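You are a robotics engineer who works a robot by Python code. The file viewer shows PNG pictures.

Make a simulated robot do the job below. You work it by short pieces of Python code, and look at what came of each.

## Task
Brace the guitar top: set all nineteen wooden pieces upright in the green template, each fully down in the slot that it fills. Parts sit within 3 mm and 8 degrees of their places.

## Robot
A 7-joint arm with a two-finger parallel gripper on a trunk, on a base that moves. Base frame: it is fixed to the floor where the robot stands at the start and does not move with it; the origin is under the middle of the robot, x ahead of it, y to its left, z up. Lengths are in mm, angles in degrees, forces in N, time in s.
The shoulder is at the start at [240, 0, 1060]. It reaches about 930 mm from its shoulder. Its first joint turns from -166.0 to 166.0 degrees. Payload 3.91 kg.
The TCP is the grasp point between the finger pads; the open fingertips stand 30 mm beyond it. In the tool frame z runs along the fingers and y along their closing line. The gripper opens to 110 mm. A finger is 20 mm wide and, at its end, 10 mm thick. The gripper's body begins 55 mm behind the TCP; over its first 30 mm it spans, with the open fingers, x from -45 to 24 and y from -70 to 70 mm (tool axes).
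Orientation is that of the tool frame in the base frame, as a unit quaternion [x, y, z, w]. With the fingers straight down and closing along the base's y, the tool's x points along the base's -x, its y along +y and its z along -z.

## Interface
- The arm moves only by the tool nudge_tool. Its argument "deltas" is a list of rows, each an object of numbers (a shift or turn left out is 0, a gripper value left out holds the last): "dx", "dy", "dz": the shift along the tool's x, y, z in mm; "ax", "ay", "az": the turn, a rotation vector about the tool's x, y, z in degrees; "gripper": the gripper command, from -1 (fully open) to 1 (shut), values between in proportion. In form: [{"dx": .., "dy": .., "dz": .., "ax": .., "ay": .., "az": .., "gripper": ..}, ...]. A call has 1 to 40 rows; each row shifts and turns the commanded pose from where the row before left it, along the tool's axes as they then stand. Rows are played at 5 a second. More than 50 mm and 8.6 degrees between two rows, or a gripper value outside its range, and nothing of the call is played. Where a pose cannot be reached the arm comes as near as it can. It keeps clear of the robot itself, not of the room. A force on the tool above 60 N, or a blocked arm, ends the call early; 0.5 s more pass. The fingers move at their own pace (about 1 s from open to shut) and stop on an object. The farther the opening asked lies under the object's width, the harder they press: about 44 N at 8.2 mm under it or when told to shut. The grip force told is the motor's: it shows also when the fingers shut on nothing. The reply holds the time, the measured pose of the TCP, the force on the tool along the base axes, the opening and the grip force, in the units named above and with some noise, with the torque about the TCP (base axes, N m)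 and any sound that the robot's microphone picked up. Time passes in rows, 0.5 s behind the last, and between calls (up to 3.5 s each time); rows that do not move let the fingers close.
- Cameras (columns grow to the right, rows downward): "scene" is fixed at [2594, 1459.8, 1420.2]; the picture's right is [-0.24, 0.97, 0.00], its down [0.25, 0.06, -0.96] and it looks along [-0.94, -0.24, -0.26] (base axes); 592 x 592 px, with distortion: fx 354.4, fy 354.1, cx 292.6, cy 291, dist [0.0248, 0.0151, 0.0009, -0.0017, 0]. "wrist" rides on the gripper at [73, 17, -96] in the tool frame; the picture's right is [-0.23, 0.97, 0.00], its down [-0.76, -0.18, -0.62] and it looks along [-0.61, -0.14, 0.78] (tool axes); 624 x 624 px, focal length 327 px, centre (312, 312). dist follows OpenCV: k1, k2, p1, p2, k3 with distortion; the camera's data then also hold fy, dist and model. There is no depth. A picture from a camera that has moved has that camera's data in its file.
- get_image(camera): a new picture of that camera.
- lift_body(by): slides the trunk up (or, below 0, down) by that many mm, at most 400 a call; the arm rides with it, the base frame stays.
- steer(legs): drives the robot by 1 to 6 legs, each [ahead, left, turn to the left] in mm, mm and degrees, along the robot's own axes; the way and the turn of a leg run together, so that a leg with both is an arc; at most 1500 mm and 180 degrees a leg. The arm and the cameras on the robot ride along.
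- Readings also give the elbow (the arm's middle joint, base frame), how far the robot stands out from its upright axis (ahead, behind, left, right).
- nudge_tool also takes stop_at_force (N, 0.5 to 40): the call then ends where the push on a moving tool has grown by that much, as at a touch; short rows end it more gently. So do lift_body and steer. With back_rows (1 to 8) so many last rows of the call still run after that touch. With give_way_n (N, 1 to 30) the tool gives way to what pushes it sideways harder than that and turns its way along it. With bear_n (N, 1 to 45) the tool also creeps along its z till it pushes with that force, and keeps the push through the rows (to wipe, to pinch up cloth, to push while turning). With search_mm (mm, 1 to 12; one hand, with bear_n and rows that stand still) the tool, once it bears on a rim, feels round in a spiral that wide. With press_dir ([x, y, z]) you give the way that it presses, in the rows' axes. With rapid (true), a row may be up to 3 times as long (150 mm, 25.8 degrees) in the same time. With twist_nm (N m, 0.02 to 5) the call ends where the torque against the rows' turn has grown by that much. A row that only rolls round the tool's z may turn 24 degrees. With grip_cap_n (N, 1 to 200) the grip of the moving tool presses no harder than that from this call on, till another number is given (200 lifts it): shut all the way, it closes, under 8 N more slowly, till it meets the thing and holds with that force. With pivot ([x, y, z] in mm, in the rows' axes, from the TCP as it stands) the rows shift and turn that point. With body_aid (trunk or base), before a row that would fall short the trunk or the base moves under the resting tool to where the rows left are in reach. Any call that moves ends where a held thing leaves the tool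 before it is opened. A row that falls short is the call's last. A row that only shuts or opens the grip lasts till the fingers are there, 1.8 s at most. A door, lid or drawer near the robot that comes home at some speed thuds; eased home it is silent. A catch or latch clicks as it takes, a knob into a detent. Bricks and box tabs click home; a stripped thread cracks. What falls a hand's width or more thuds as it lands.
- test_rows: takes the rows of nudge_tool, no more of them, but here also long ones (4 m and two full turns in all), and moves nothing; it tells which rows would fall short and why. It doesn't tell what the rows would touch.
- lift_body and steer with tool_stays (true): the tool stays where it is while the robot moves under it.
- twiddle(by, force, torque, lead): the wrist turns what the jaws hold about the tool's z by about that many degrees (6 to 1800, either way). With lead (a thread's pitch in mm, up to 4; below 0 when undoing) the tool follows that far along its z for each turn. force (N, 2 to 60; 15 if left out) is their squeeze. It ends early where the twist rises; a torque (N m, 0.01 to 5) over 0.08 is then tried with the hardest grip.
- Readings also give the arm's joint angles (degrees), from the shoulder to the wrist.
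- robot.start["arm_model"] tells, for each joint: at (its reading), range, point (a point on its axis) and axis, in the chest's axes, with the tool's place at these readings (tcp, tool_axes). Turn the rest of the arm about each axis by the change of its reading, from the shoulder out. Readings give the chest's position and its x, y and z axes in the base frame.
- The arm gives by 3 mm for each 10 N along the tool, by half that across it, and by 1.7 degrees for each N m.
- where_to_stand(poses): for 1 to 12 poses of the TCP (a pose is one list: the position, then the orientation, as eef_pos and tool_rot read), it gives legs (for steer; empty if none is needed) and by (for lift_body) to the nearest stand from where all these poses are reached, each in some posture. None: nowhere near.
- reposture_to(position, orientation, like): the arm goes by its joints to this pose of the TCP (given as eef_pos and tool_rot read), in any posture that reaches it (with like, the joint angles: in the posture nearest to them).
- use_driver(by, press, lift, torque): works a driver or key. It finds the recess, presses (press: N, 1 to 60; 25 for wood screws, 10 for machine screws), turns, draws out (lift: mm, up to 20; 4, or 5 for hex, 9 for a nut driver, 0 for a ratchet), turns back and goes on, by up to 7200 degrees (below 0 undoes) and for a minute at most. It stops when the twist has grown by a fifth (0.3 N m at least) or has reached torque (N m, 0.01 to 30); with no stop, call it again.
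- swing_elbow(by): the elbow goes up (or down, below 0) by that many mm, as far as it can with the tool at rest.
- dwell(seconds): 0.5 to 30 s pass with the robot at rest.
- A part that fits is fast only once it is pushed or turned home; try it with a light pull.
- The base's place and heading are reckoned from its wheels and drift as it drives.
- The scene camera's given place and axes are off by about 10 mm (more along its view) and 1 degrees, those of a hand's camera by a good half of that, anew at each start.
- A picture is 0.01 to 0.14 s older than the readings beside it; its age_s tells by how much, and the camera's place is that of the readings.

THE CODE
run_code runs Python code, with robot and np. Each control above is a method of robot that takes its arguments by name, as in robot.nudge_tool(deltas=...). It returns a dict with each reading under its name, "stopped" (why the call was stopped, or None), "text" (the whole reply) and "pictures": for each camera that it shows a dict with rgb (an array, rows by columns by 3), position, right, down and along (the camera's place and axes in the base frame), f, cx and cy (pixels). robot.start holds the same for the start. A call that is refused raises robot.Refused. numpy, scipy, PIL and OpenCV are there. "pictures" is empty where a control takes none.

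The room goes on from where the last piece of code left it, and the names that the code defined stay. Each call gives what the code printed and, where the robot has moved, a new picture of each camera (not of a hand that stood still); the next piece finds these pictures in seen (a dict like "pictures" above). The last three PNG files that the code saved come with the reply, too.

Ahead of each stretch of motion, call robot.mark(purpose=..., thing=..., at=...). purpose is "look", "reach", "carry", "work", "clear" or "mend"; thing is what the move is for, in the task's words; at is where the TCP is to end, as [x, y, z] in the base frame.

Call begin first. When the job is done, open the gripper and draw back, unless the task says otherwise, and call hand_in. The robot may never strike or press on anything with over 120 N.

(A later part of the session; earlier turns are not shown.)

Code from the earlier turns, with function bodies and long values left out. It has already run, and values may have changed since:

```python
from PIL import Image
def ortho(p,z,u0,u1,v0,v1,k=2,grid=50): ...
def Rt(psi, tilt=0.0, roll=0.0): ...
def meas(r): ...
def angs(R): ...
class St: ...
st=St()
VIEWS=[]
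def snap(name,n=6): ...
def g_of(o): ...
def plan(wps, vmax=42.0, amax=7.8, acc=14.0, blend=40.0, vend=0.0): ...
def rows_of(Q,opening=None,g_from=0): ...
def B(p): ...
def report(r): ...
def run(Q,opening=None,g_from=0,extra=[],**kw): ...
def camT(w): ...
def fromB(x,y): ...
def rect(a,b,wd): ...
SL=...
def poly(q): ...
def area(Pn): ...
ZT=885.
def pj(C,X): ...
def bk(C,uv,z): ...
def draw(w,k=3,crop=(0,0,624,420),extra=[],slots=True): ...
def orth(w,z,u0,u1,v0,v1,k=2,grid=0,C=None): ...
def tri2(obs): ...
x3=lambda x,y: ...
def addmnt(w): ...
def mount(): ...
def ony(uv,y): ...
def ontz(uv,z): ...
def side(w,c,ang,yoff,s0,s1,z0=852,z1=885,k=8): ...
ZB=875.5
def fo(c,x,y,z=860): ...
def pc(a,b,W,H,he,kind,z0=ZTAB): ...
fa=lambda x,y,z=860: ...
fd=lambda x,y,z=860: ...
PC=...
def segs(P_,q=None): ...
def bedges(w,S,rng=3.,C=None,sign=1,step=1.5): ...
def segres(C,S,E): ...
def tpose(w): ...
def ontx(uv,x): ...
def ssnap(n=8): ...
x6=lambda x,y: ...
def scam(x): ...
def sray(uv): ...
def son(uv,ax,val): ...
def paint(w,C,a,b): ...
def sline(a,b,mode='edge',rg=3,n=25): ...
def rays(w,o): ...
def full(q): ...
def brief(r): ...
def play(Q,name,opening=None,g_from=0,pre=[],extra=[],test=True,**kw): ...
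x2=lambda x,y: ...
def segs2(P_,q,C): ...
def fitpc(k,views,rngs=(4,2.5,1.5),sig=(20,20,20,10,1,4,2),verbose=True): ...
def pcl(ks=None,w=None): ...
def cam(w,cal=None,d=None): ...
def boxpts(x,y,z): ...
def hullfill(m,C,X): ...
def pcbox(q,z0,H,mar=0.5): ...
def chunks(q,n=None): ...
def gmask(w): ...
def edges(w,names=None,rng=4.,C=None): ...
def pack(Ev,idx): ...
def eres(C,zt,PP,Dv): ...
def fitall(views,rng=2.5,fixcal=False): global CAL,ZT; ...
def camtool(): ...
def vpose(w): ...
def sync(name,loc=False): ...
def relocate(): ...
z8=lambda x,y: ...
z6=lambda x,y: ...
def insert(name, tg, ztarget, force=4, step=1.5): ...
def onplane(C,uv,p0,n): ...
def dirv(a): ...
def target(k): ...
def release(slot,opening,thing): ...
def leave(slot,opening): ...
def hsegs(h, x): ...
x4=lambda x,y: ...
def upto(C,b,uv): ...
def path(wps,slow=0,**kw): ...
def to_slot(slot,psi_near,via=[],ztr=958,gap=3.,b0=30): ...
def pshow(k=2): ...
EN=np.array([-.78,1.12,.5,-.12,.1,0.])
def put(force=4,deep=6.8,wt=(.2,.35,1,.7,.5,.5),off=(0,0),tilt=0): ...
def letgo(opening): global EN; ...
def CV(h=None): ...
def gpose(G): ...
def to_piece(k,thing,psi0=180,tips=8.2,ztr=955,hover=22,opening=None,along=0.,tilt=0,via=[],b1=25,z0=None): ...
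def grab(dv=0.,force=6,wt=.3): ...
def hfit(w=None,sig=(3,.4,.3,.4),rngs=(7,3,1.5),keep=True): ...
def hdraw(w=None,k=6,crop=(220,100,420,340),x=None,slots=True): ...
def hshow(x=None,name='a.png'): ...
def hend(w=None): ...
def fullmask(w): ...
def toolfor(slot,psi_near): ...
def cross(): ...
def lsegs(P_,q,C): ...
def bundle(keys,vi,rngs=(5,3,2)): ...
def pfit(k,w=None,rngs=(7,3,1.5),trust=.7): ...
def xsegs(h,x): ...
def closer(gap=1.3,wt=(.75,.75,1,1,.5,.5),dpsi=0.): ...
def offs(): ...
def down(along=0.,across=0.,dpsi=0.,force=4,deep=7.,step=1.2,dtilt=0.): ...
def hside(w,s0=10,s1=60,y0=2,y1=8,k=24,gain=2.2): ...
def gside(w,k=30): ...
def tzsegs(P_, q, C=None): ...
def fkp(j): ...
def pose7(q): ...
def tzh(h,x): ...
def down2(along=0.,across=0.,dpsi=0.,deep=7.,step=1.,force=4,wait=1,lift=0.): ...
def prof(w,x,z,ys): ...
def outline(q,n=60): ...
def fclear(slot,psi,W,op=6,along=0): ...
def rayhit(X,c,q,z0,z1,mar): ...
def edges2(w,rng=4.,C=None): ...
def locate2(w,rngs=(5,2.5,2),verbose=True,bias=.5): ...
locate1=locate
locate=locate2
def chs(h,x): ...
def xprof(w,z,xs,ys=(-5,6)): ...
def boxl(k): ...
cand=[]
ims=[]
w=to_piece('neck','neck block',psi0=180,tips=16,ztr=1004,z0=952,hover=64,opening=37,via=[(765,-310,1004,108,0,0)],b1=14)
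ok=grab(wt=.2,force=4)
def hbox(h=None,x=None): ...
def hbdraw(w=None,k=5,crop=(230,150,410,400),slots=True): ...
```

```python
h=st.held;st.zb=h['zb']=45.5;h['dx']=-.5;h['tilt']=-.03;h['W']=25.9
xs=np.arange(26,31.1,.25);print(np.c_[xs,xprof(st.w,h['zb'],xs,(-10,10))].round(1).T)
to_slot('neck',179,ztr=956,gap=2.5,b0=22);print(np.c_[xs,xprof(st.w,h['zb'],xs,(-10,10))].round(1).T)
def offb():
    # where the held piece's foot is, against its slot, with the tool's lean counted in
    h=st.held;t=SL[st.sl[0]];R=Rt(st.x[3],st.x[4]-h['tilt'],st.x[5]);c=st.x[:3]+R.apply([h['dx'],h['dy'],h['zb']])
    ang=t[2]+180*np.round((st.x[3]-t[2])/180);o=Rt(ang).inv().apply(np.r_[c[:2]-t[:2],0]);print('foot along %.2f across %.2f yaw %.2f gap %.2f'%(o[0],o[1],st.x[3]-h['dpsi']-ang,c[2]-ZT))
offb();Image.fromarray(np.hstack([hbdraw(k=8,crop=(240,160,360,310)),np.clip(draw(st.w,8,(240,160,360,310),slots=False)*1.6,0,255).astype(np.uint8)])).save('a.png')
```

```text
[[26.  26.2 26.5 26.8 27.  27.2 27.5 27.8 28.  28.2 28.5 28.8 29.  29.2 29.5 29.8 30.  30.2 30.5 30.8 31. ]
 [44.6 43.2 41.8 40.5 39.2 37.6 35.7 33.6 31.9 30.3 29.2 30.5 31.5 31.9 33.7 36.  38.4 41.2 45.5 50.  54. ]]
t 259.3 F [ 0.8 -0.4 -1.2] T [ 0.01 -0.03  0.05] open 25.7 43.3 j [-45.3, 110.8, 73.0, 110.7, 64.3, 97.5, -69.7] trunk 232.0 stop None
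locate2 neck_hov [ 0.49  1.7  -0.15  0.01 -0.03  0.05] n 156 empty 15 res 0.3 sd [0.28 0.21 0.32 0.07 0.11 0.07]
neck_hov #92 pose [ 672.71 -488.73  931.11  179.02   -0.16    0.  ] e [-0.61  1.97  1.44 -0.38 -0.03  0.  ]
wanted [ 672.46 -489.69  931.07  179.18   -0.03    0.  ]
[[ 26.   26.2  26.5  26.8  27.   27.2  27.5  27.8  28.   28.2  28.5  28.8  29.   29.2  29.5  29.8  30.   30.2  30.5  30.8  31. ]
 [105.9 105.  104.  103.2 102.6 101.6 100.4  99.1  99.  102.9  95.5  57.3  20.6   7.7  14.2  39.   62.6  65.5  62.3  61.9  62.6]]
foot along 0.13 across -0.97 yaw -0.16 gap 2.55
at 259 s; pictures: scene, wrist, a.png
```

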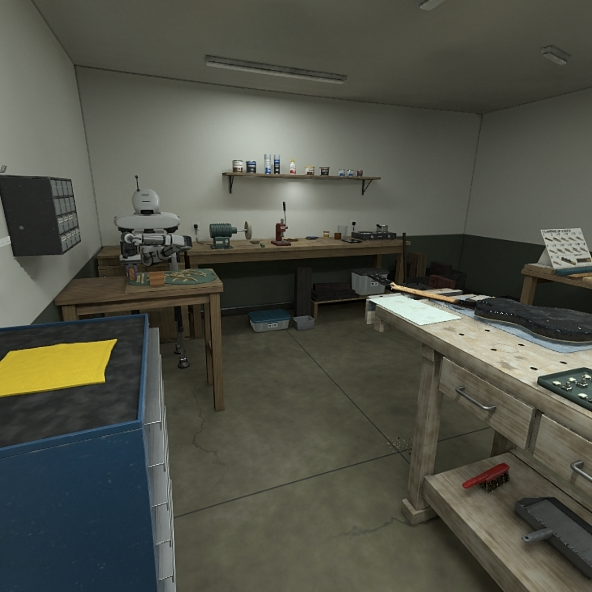

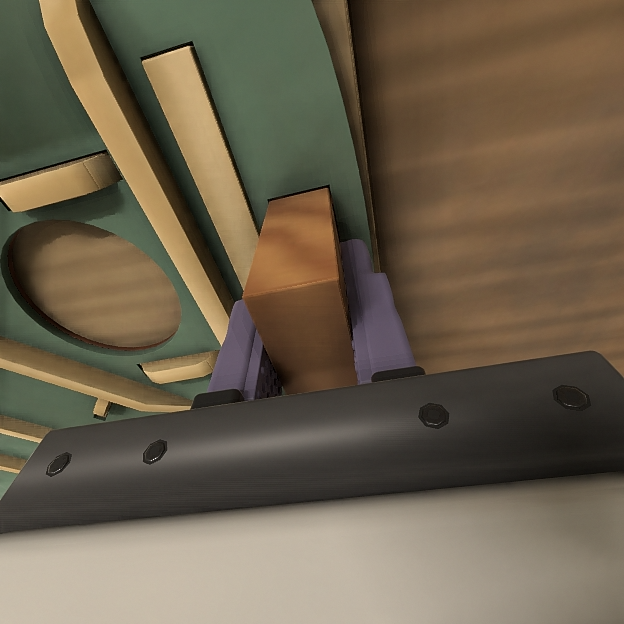

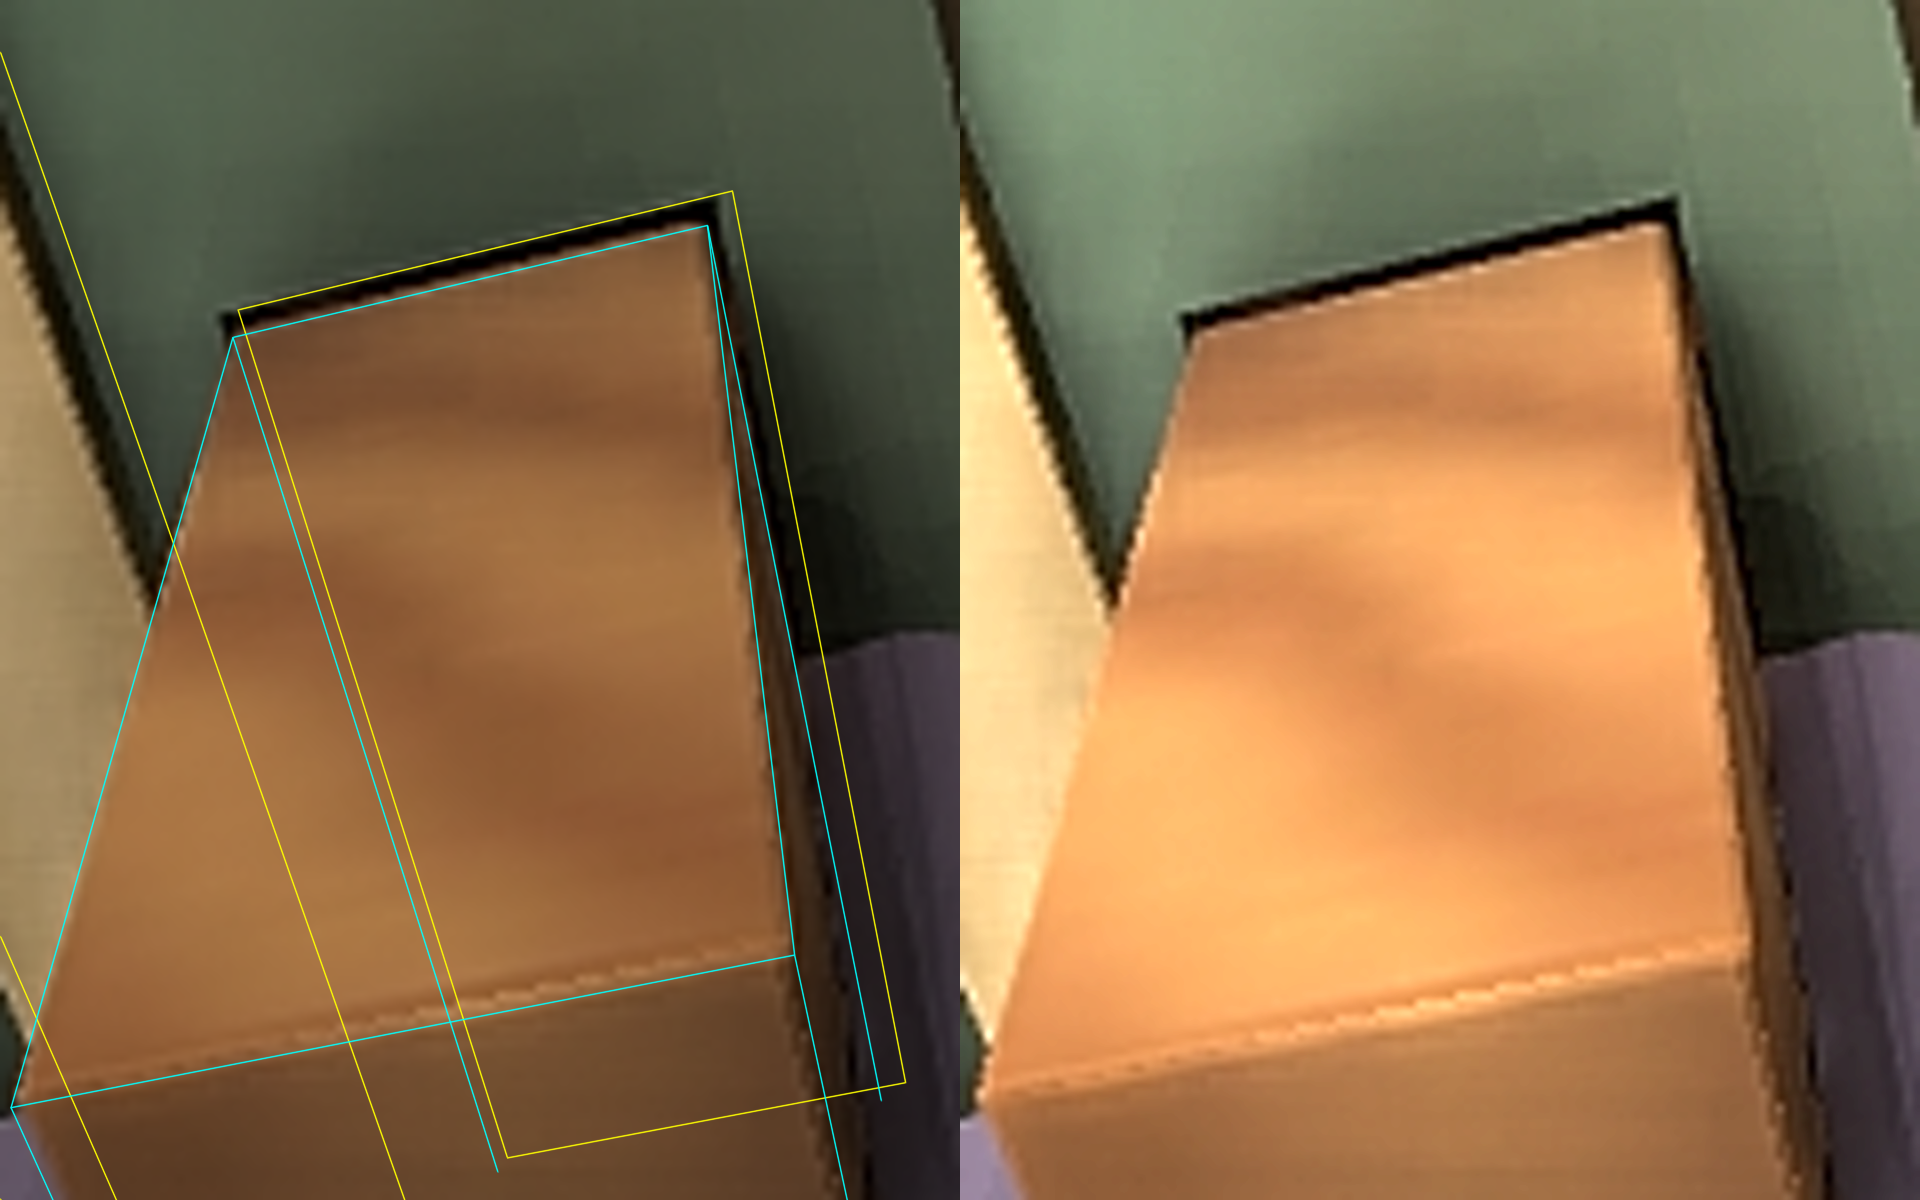

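```python
def tbk(px,z):
    c,M,f=CV();d=np.c_[(np.array(px,float)-311.5)/f,np.ones(len(px))]@M.T;return c+d*((z-c[2])/d[:,2])[:,None]
o=np.array([240,160])-.5
sc=tbk(np.array([[220,314],[717,197]])/8+o,45.5+2.55);fc=tbk(np.array([[234,333],[706,221]])/8+o,45.5);print(sc.round(2),fc.round(2),(fc-sc).mean(0).round(2))
w_=dict(st.w);w_['d']=np.zeros(6);print('reported',vpose(w_).round(2));locate1(w_);print(vpose(w_).round(2))
Image.fromarray(draw(st.w,2)).save('a.png')
```

```text
[[ 28.96 -14.16  48.05]
 [ 28.91  13.28  48.05]] [[ 28.62 -13.2   45.5 ]
 [ 28.64  12.54  45.5 ]] [-0.31  0.11 -2.55]
reported [ 672.18 -490.39  931.31  178.96   -0.19   -0.01]
too few edges
[ 672.18 -490.39  931.31  178.96   -0.19   -0.01]
at 259 s; pictures: a.png
```

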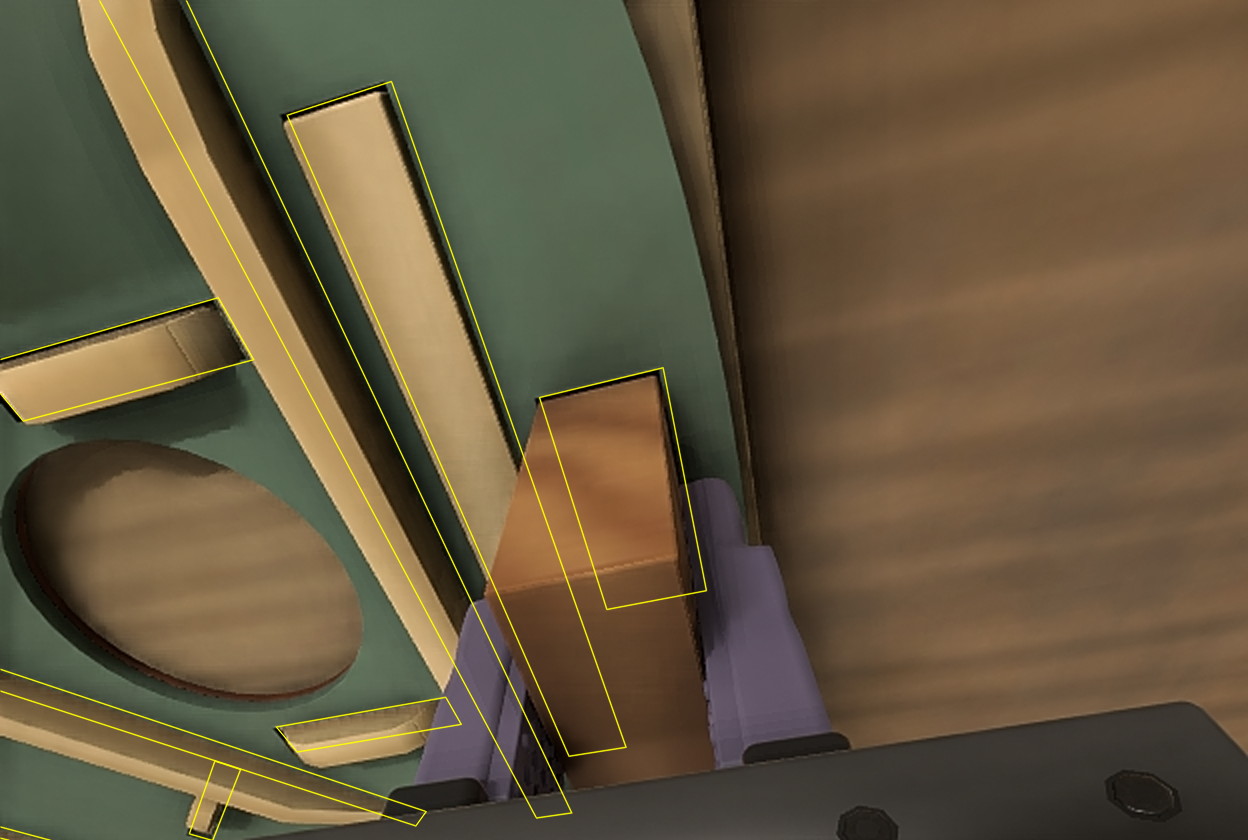

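```python
st.held['dx']=-.2;z_h=st.x[2]
w=down2(along=-.35,across=-.05,dpsi=.1,deep=7.2,step=1.2,force=4,wait=1);print('sank',z_h-st.x[2]);offb()
Image.fromarray(np.hstack([hbdraw(k=8,crop=(240,160,360,310)),np.clip(draw(st.w,8,(240,160,360,310),slots=False)*1.6,0,255).astype(np.uint8)])).save('a.png')
```

```text
t 261.9 F [ 0.6 -0.6 -0.2] T [-0.02 -0.02  0.02] open 25.7 44.3 j [-45.3, 110.4, 73.6, 111.3, 64.8, 96.9, -69.9] trunk 231.0 stop stopped in row 10: the force on the tool changed by as much as was asked; the commanded pose now lies on the row's line, as far along as the tool got
  >> ["stopped in row 10: the force on the tool changed by as much as was asked; the commanded pose now lies on the row's line, as far along as the tool got"]
locate2 neck_in [ 0.15  0.99  0.1  -0.15 -0.18 -0.09] n 164 empty 10 res 0.5 sd [0.53 0.46 0.33 0.16 0.21 0.09]
neck_in #93 pose [ 672.38 -488.3   924.7   178.84    0.04   -0.05] e [-0.58  2.33  4.78 -0.65  0.17 -0.05]
along 0.20 across -1.39 yaw -0.33 ends [-1.22 -1.56] gap -3.86
sank 6.407770228829577
foot along 0.26 across -1.35 yaw -0.33 gap -3.86
at 262 s; pictures: scene, wrist, a.png
```

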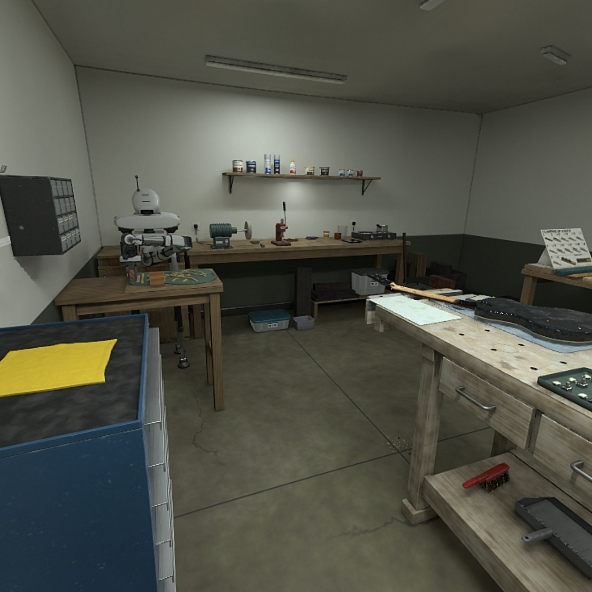

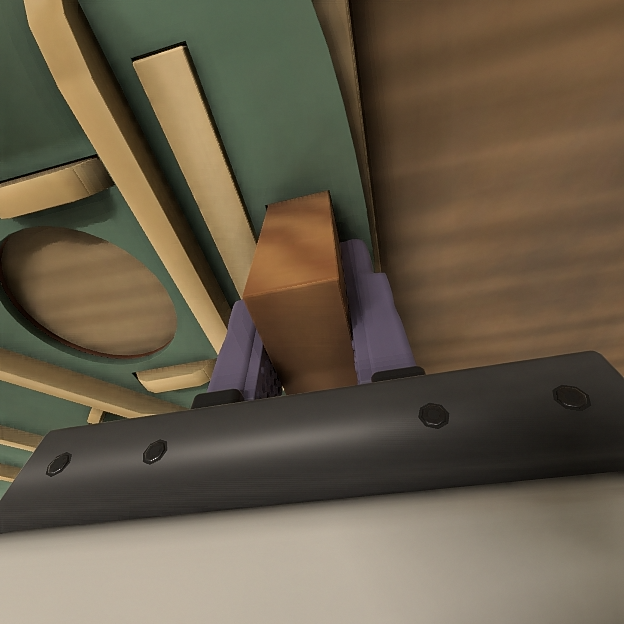

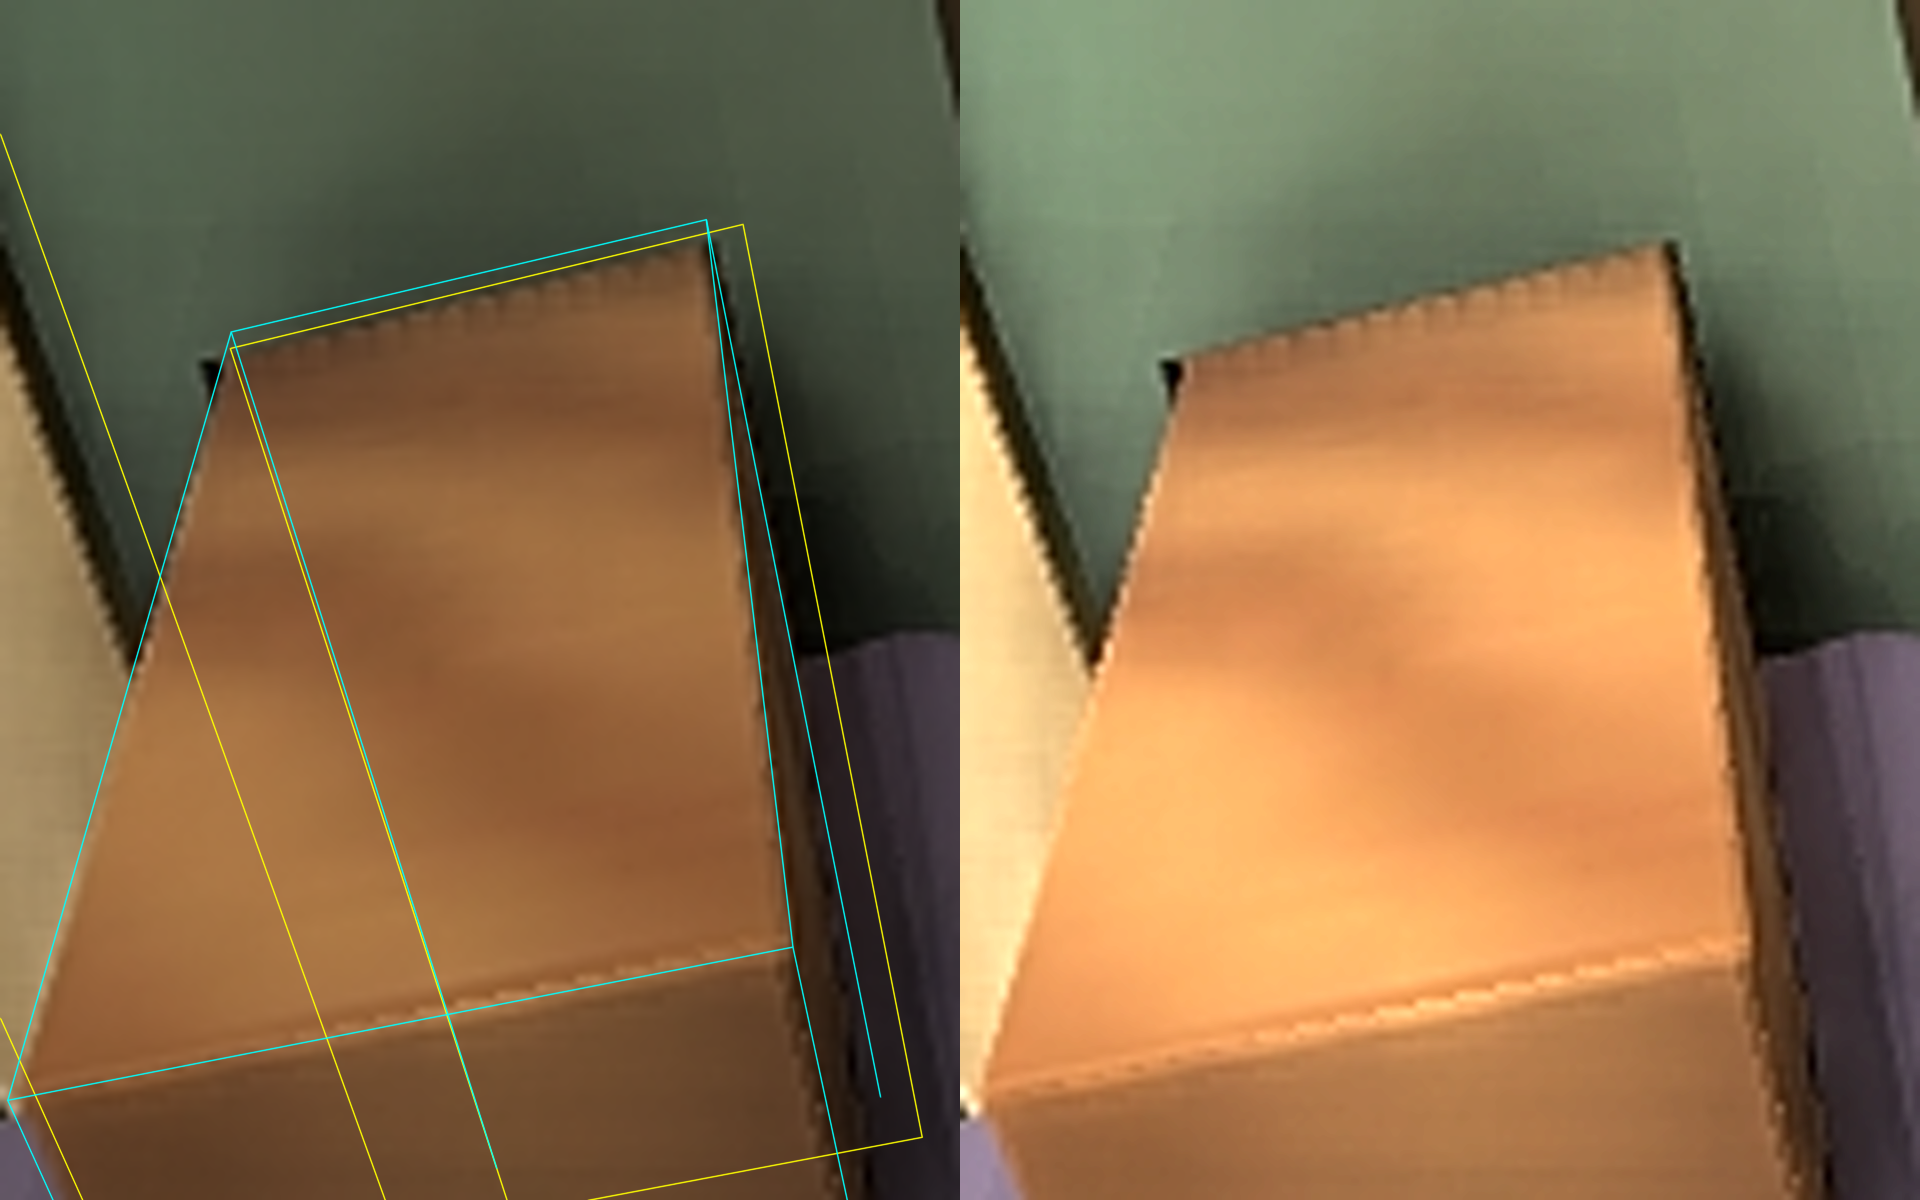

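```python
st.e[:2]=[-.7,1.0];del PC['neck'];letgo(35);EN[:3]=[-.95,.9,1.3]
w=to_piece('tail','tail block',psi0=180,tips=30,ztr=1018,hover=64,opening=None,b1=14)
print(st.r['elbow']);locate(w);st.x=vpose(w);st.e=st.x-np.r_[st.p,st.a];print(st.e.round(2))
Image.fromarray(draw(w,3,(150,60,624,420),extra=boxl('tail'))).save('a.png')
```

```text
t 262.9 F [ 0.  -0.6  0. ] T [0.   0.02 0.  ] open 35.3 0.0 j [-45.4, 110.4, 73.6, 111.3, 64.8, 96.9, -69.9] trunk 231.0 stop None
  >> ['mean force: [-0.05, 0.19, 0.19]']
EN [-0.78  1.    1.4  -0.22  0.1   0.  ]
t 266.6 F [ 0.1 -0.4  1.1] T [-0.01  0.01 -0.01] open 35.3 0.1 j [-36.2, 109.5, 75.1, 63.6, 78.3, 111.7, 57.6] trunk 231.0 stop None
tail_hov #94 pose [ 855.94 -356.77  998.21   89.84   -0.33   -0.24] e [-0.33 -0.17  0.01 -0.38 -0.23 -0.24]
[ 855.7 -355.7  -90.    75.6   15.8   84.    84. ]
[573.4, 158.9, 1067.5]
locate2 tail_hov [ 0.16  0.93 -0.09 -0.09 -0.06 -0.03] n 205 empty 0 res 0.14 sd [0.52 0.48 0.42 0.13 0.13 0.05]
[-0.04  0.6  -0.17 -0.41 -0.13 -0.18]
at 267 s; pictures: scene, wrist, a.png
```

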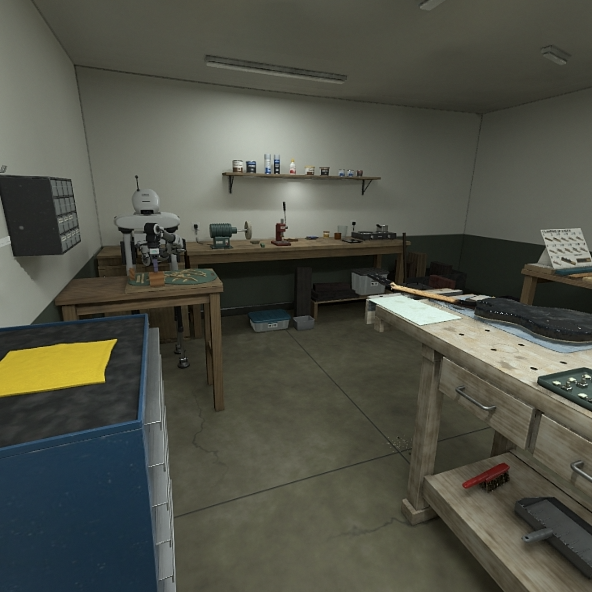

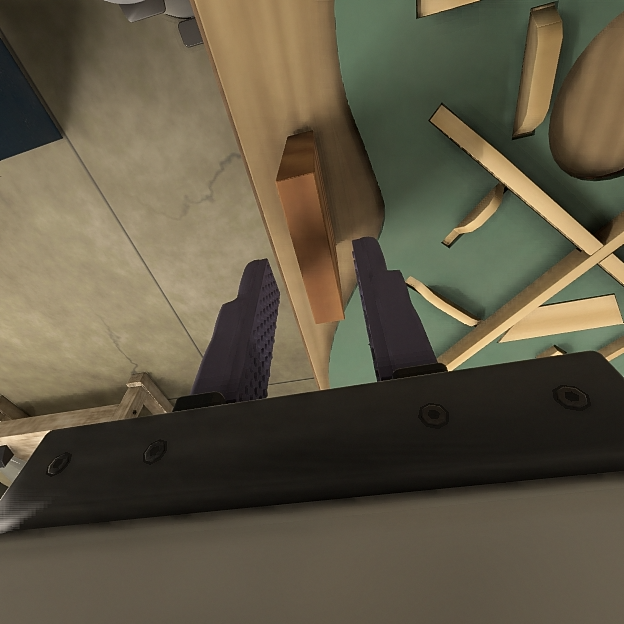

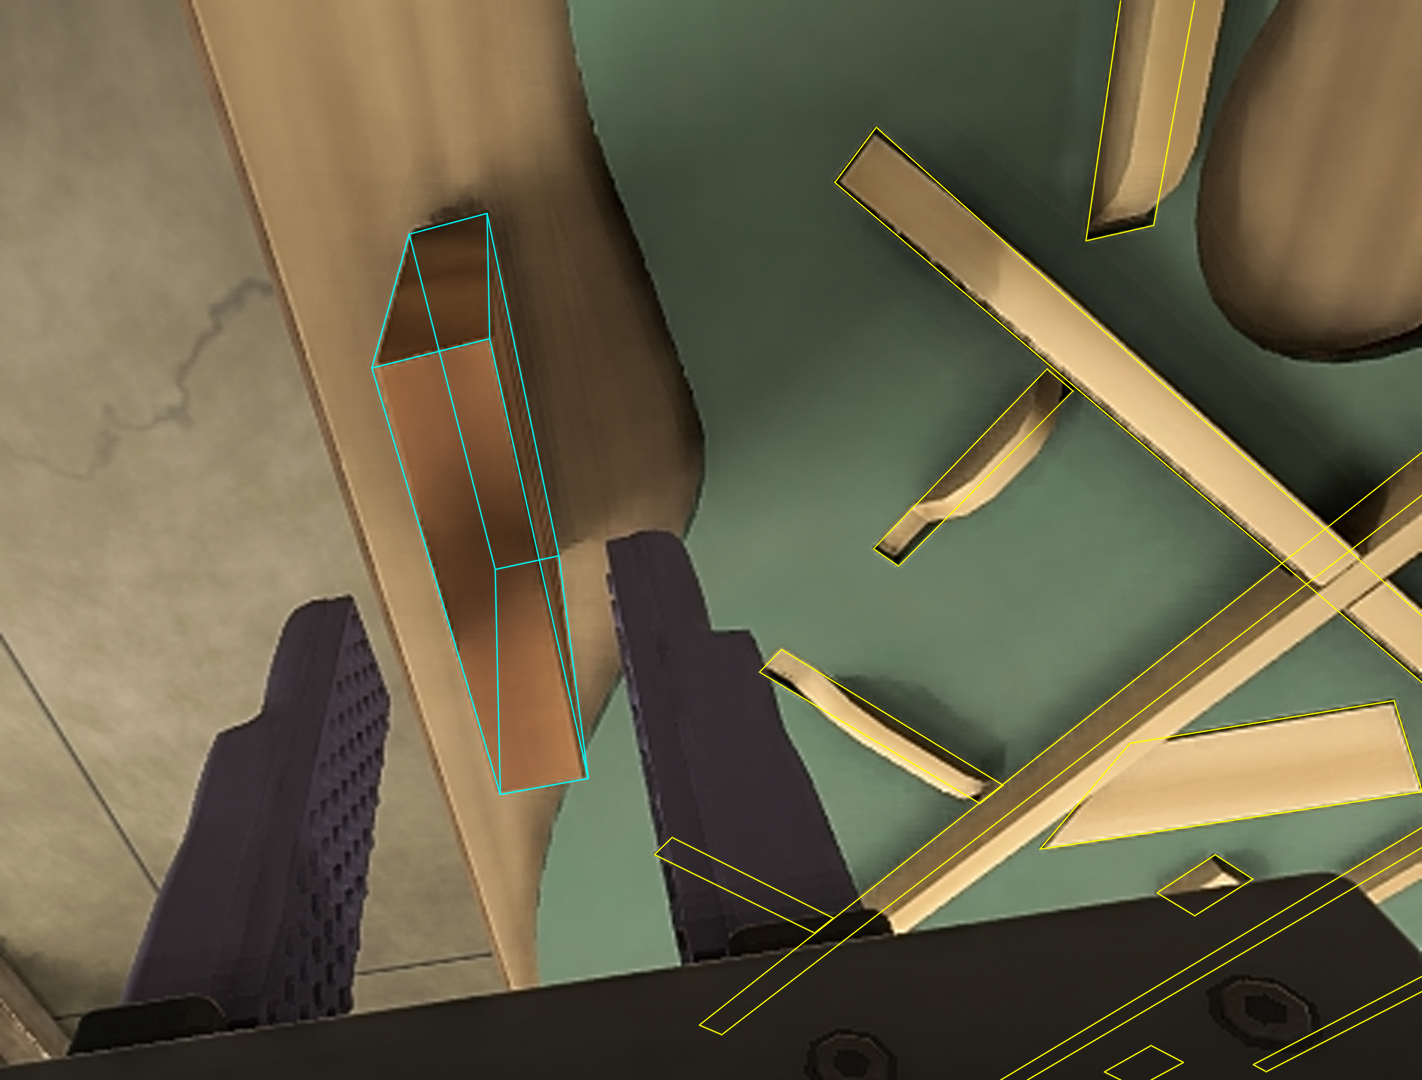

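```python
EN[0]=-1.5;ok=grab(wt=.1,force=4);EN[0]=-.8;print(ok);print(st.x.round(2));locate(st.w);xl=vpose(st.w);print(xl.round(2))
if ok:
    h=st.held;st.zb=h['zb']=(xl[2]+st.x[2])/2-ZB;h['tilt']=st.x[4];print(st.zb)
    xs=np.arange(35,41.1,.25);print(np.c_[xs,xprof(st.w,h['zb'],xs,(-6,6))].round(1).T)
    Image.fromarray(np.hstack([hbdraw(k=8,crop=(240,130,360,290),slots=False),np.clip(draw(st.w,8,(240,130,360,290),slots=False)*1.8,0,255).astype(np.uint8)])).save('a.png')
```

```text
t 270.5 F [-0.3  0.7 -0.7] T [-0.01 -0.02  0.  ] open 15.3 43.9 j [-39.8, 106.3, 80.1, 71.6, 77.4, 104.4, 54.9] trunk 231.0 stop None
  >> ['mean force: [0.03, 0.06, -0.1]']
tail_grip #95 pose [ 856.49 -356.39  934.85   89.95   -0.26   -0.17] e [-0.18  0.18  0.51 -0.29 -0.19 -0.18]
zb 59.68
True
[ 856.49 -356.39  934.85   89.95   -0.26   -0.17]
locate2 tail_grip [-0.26  0.32 -0.54 -0.11  0.01 -0.03] n 95 empty 0 res 0.12 sd [0.36 0.49 0.65 0.22 0.08 0.08]
[ 856.25 -356.26  934.17   89.92   -0.15   -0.18]
59.01178330788707
[[35.  35.2 35.5 35.8 36.  36.2 36.5 36.8 37.  37.2 37.5 37.8 38.  38.2 38.5 38.8 39.  39.2 39.5 39.8 40.  40.2 40.5 40.8 41. ]
 [46.9 45.6 44.5 43.2 42.  40.8 39.2 37.3 35.2 32.6 35.8 49.5 56.5 55.6 56.8 59.7 62.9 67.1 71.4 74.6 77.8 81.3 84.7 88.1 91.5]]
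at 271 s; pictures: scene, wrist, a.png
```

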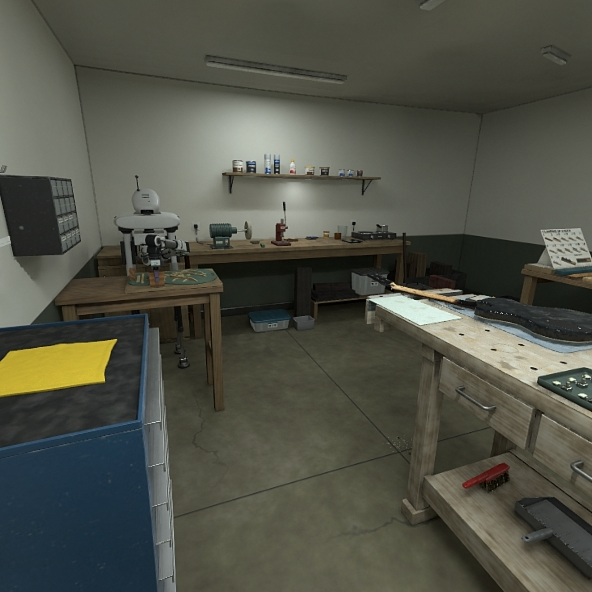

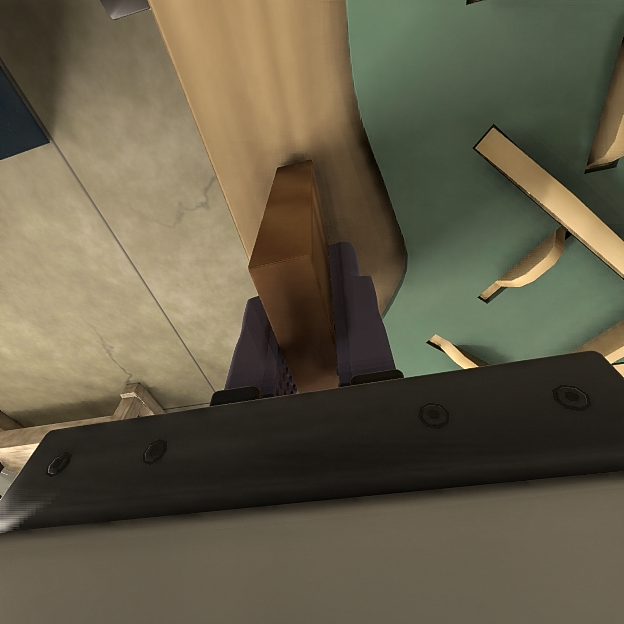

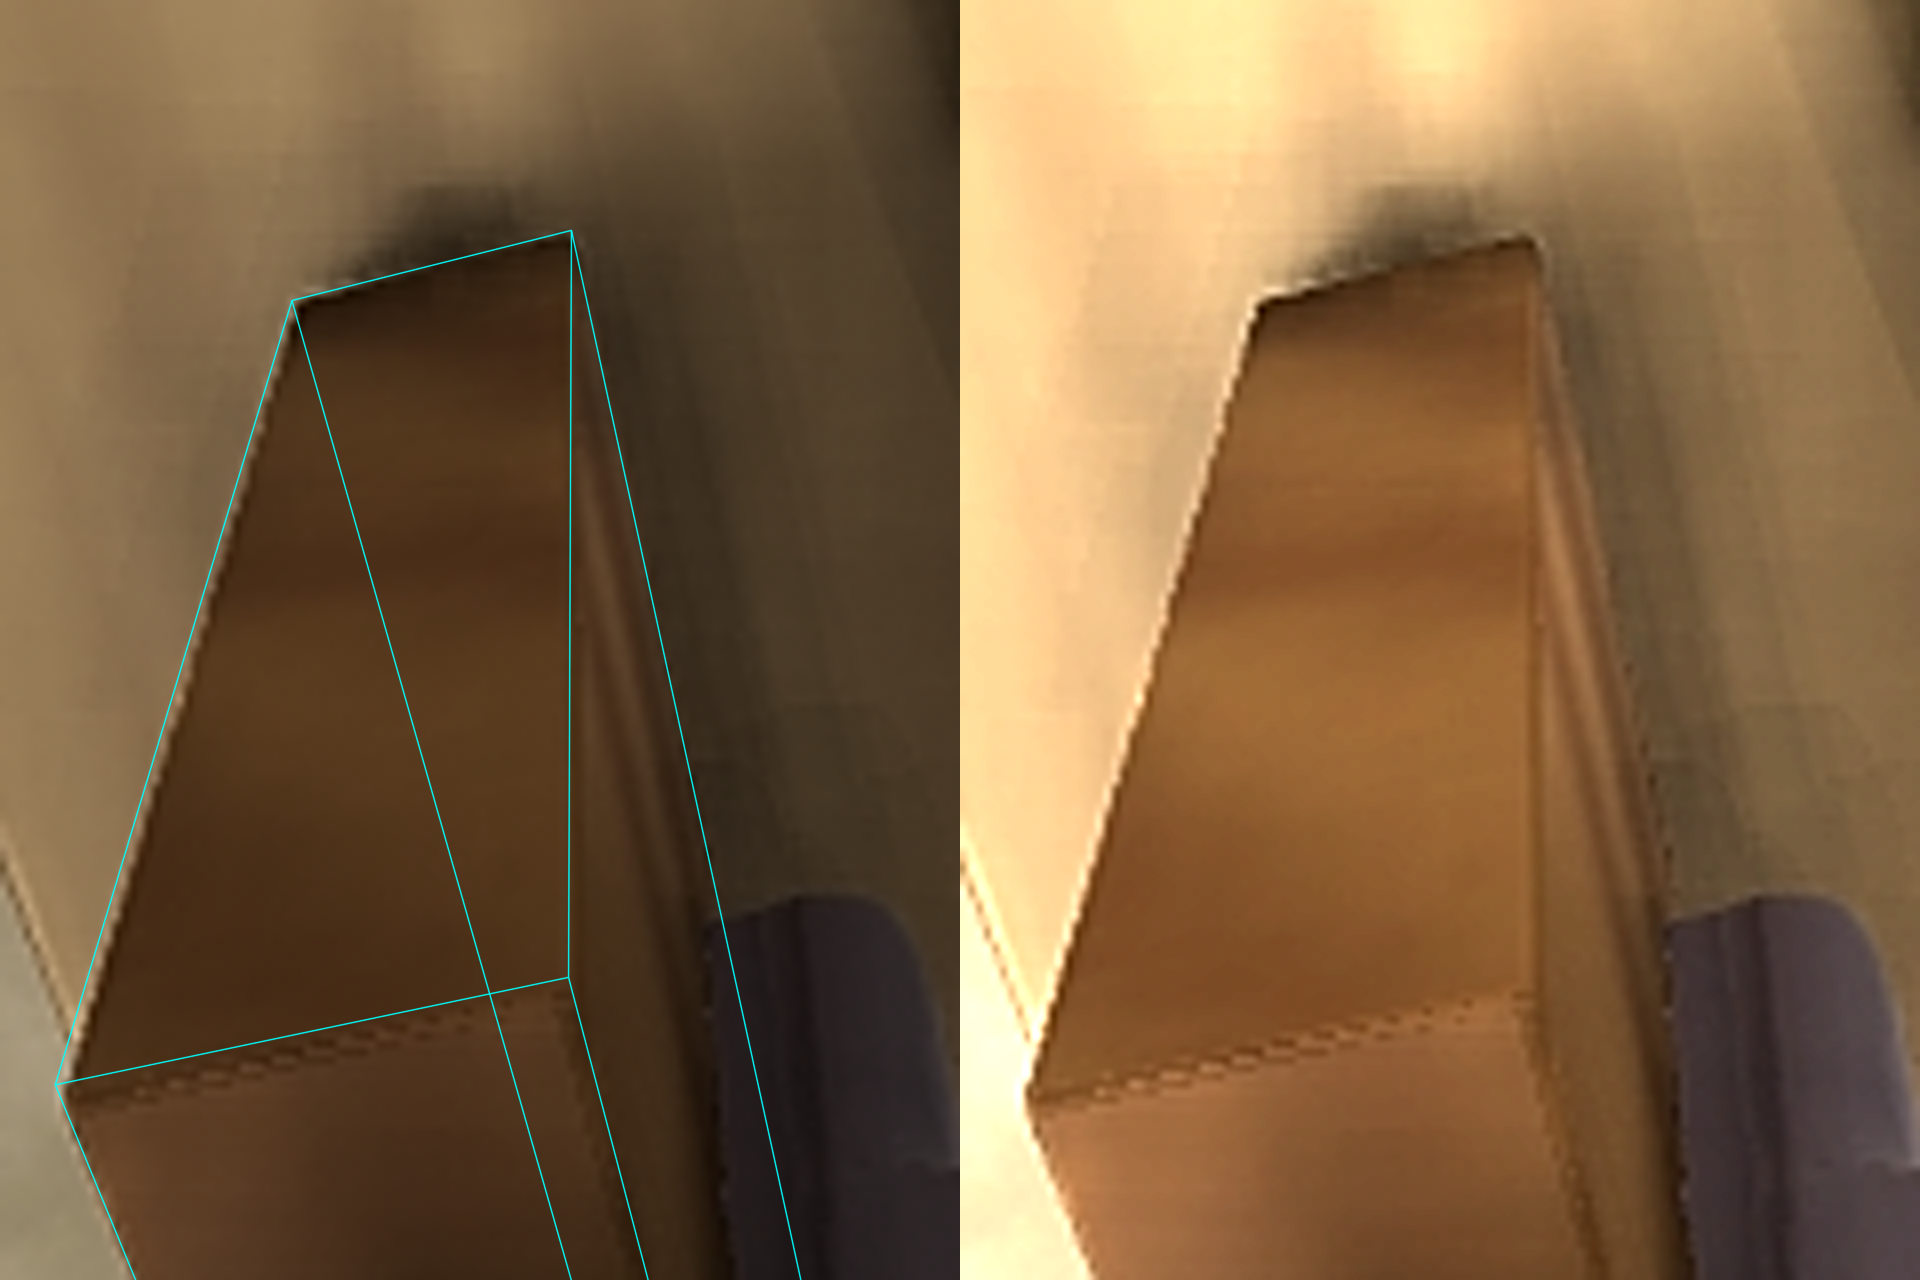

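```python
h['dx']=-.25;h['L']=75.7;h['dy']=-.3;h['tilt']=-.2;st.zb=h['zb']=59.2
to_slot('tail',179,ztr=976,gap=2.6,b0=24);print(np.c_[xs,xprof(st.w,h['zb'],xs,(-6,6))].round(1).T);offb()
Image.fromarray(np.hstack([hbdraw(k=10,crop=(255,140,345,250)),np.clip(draw(st.w,10,(255,140,345,250),slots=False)*1.6,0,255).astype(np.uint8)])).save('a.png')
```

```text
t 274.6 F [ 0.7  0.4 -0.5] T [0.03 0.02 0.02] open 15.2 44.5 j [-84.8, 108.5, 78.9, 82.1, 72.6, 103.2, -0.5] trunk 231.0 stop None
locate2 tail_hov [ 0.08  0.13  0.92 -0.06  0.06 -0.08] n 157 empty 8 res 0.15 sd [0.39 0.44 0.49 0.16 0.15 0.05]
tail_hov #96 pose [680.44 -17.72 943.08 178.91  -0.34  -0.11] e [ 0.51  1.79 -0.48 -0.46 -0.04 -0.11]
wanted [679.13 -18.61 944.87 179.15  -0.2    0.  ]
[[ 35.   35.2  35.5  35.8  36.   36.2  36.5  36.8  37.   37.2  37.5  37.8  38.   38.2  38.5  38.8  39.   39.2  39.5  39.8  40.   40.2  40.5  40.8  41. ]
 [103.3 102.2 101.1 100.2 100.  100.4 100.1  99.8 100.5 102.6  98.9  79.3  62.9  60.   60.8  61.8  62.7  63.5  64.5  65.6  66.4  67.3  68.   68.8  69.7]]
foot along 1.16 across -0.80 yaw -0.24 gap 0.82
at 275 s; pictures: scene, wrist, a.png
```

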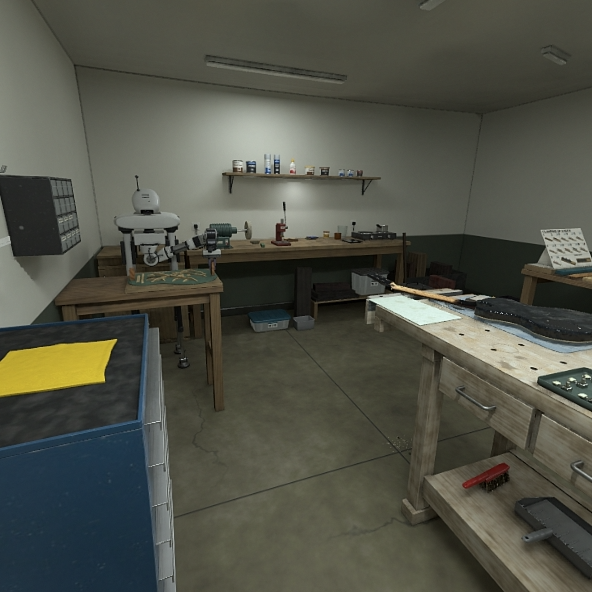

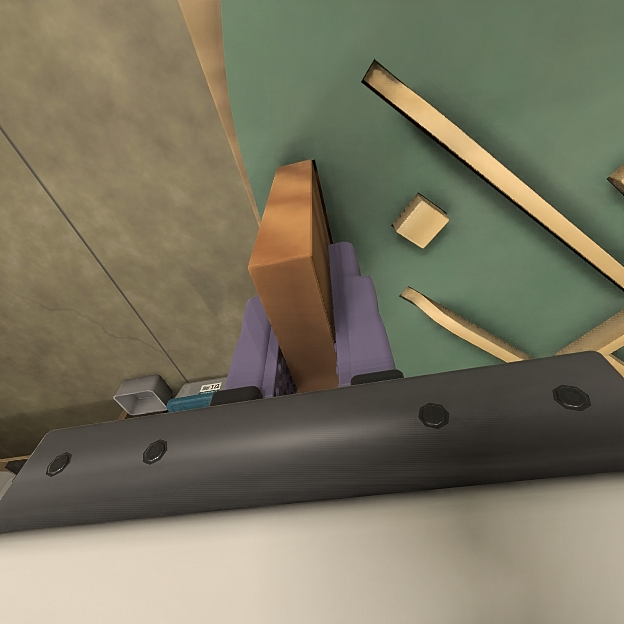

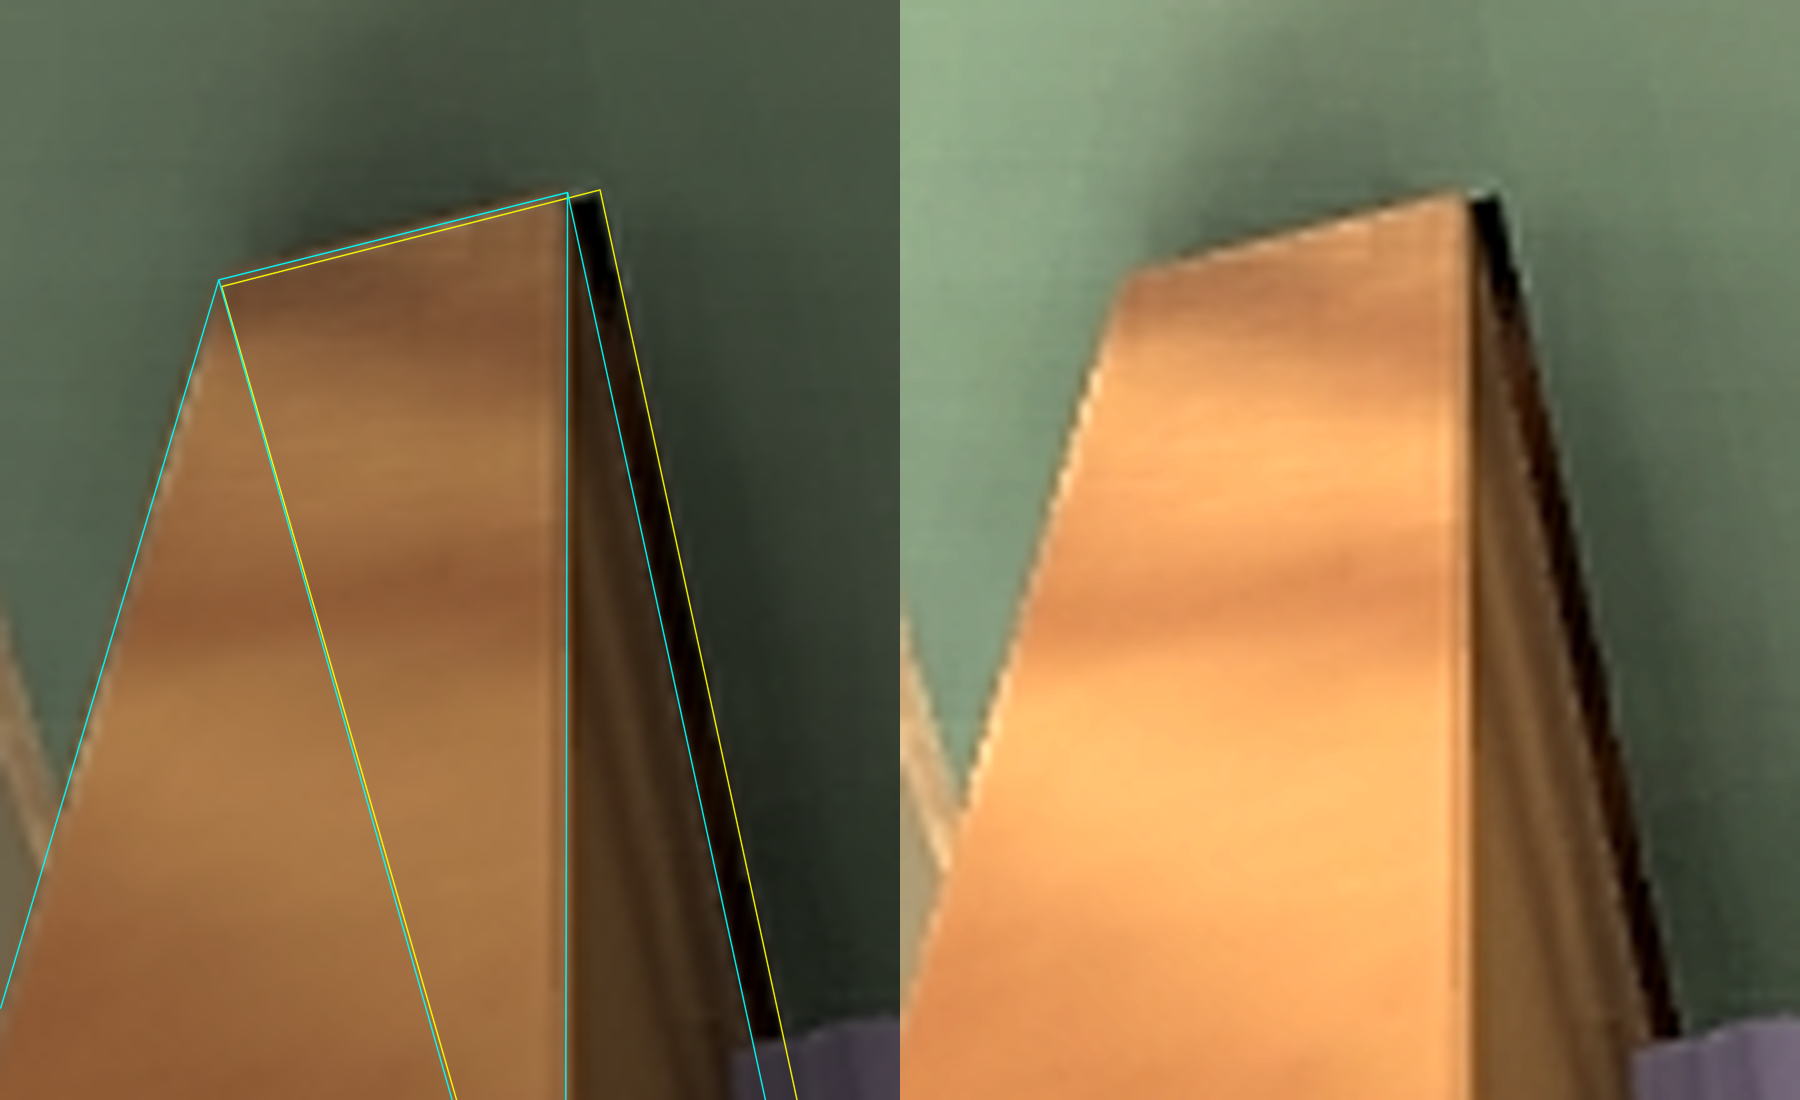

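```python
st.held['dx']=-.12;z_h=st.x[2]
w=down2(along=-1.1,across=.55,dpsi=.12,deep=7.2,step=1.2,force=4,wait=2,lift=.3);print('sank',z_h-st.x[2]);offb()
Image.fromarray(np.hstack([hbdraw(k=10,crop=(255,140,345,250)),np.clip(draw(st.w,10,(255,140,345,250),slots=False)*1.6,0,255).astype(np.uint8)])).save('a.png')
```

```text
t 276.7 F [-1.3 -0.6  3.1] T [-0.01 -0.01  0.01] open 15.2 44.2 j [-85.3, 108.0, 79.2, 83.2, 72.8, 102.6, -1.4] trunk 231.0 stop None
locate2 tail_in [-1.64 -0.07 -0.94 -0.07  0.06 -0.01] n 141 empty 6 res 0.13 sd [0.54 0.42 0.62 0.16 0.21 0.05]
tail_in #97 pose [679.12 -18.84 936.81 179.36  -0.33  -0.15] e [ 0.3   1.2   1.26 -0.13 -0.03 -0.15]
along 0.12 across 0.23 yaw 0.21 ends [0.09 0.38] gap -5.46
sank 6.271664041257168
foot along -0.01 across 0.39 yaw 0.21 gap -5.46
at 277 s; pictures: scene, wrist, a.png
```

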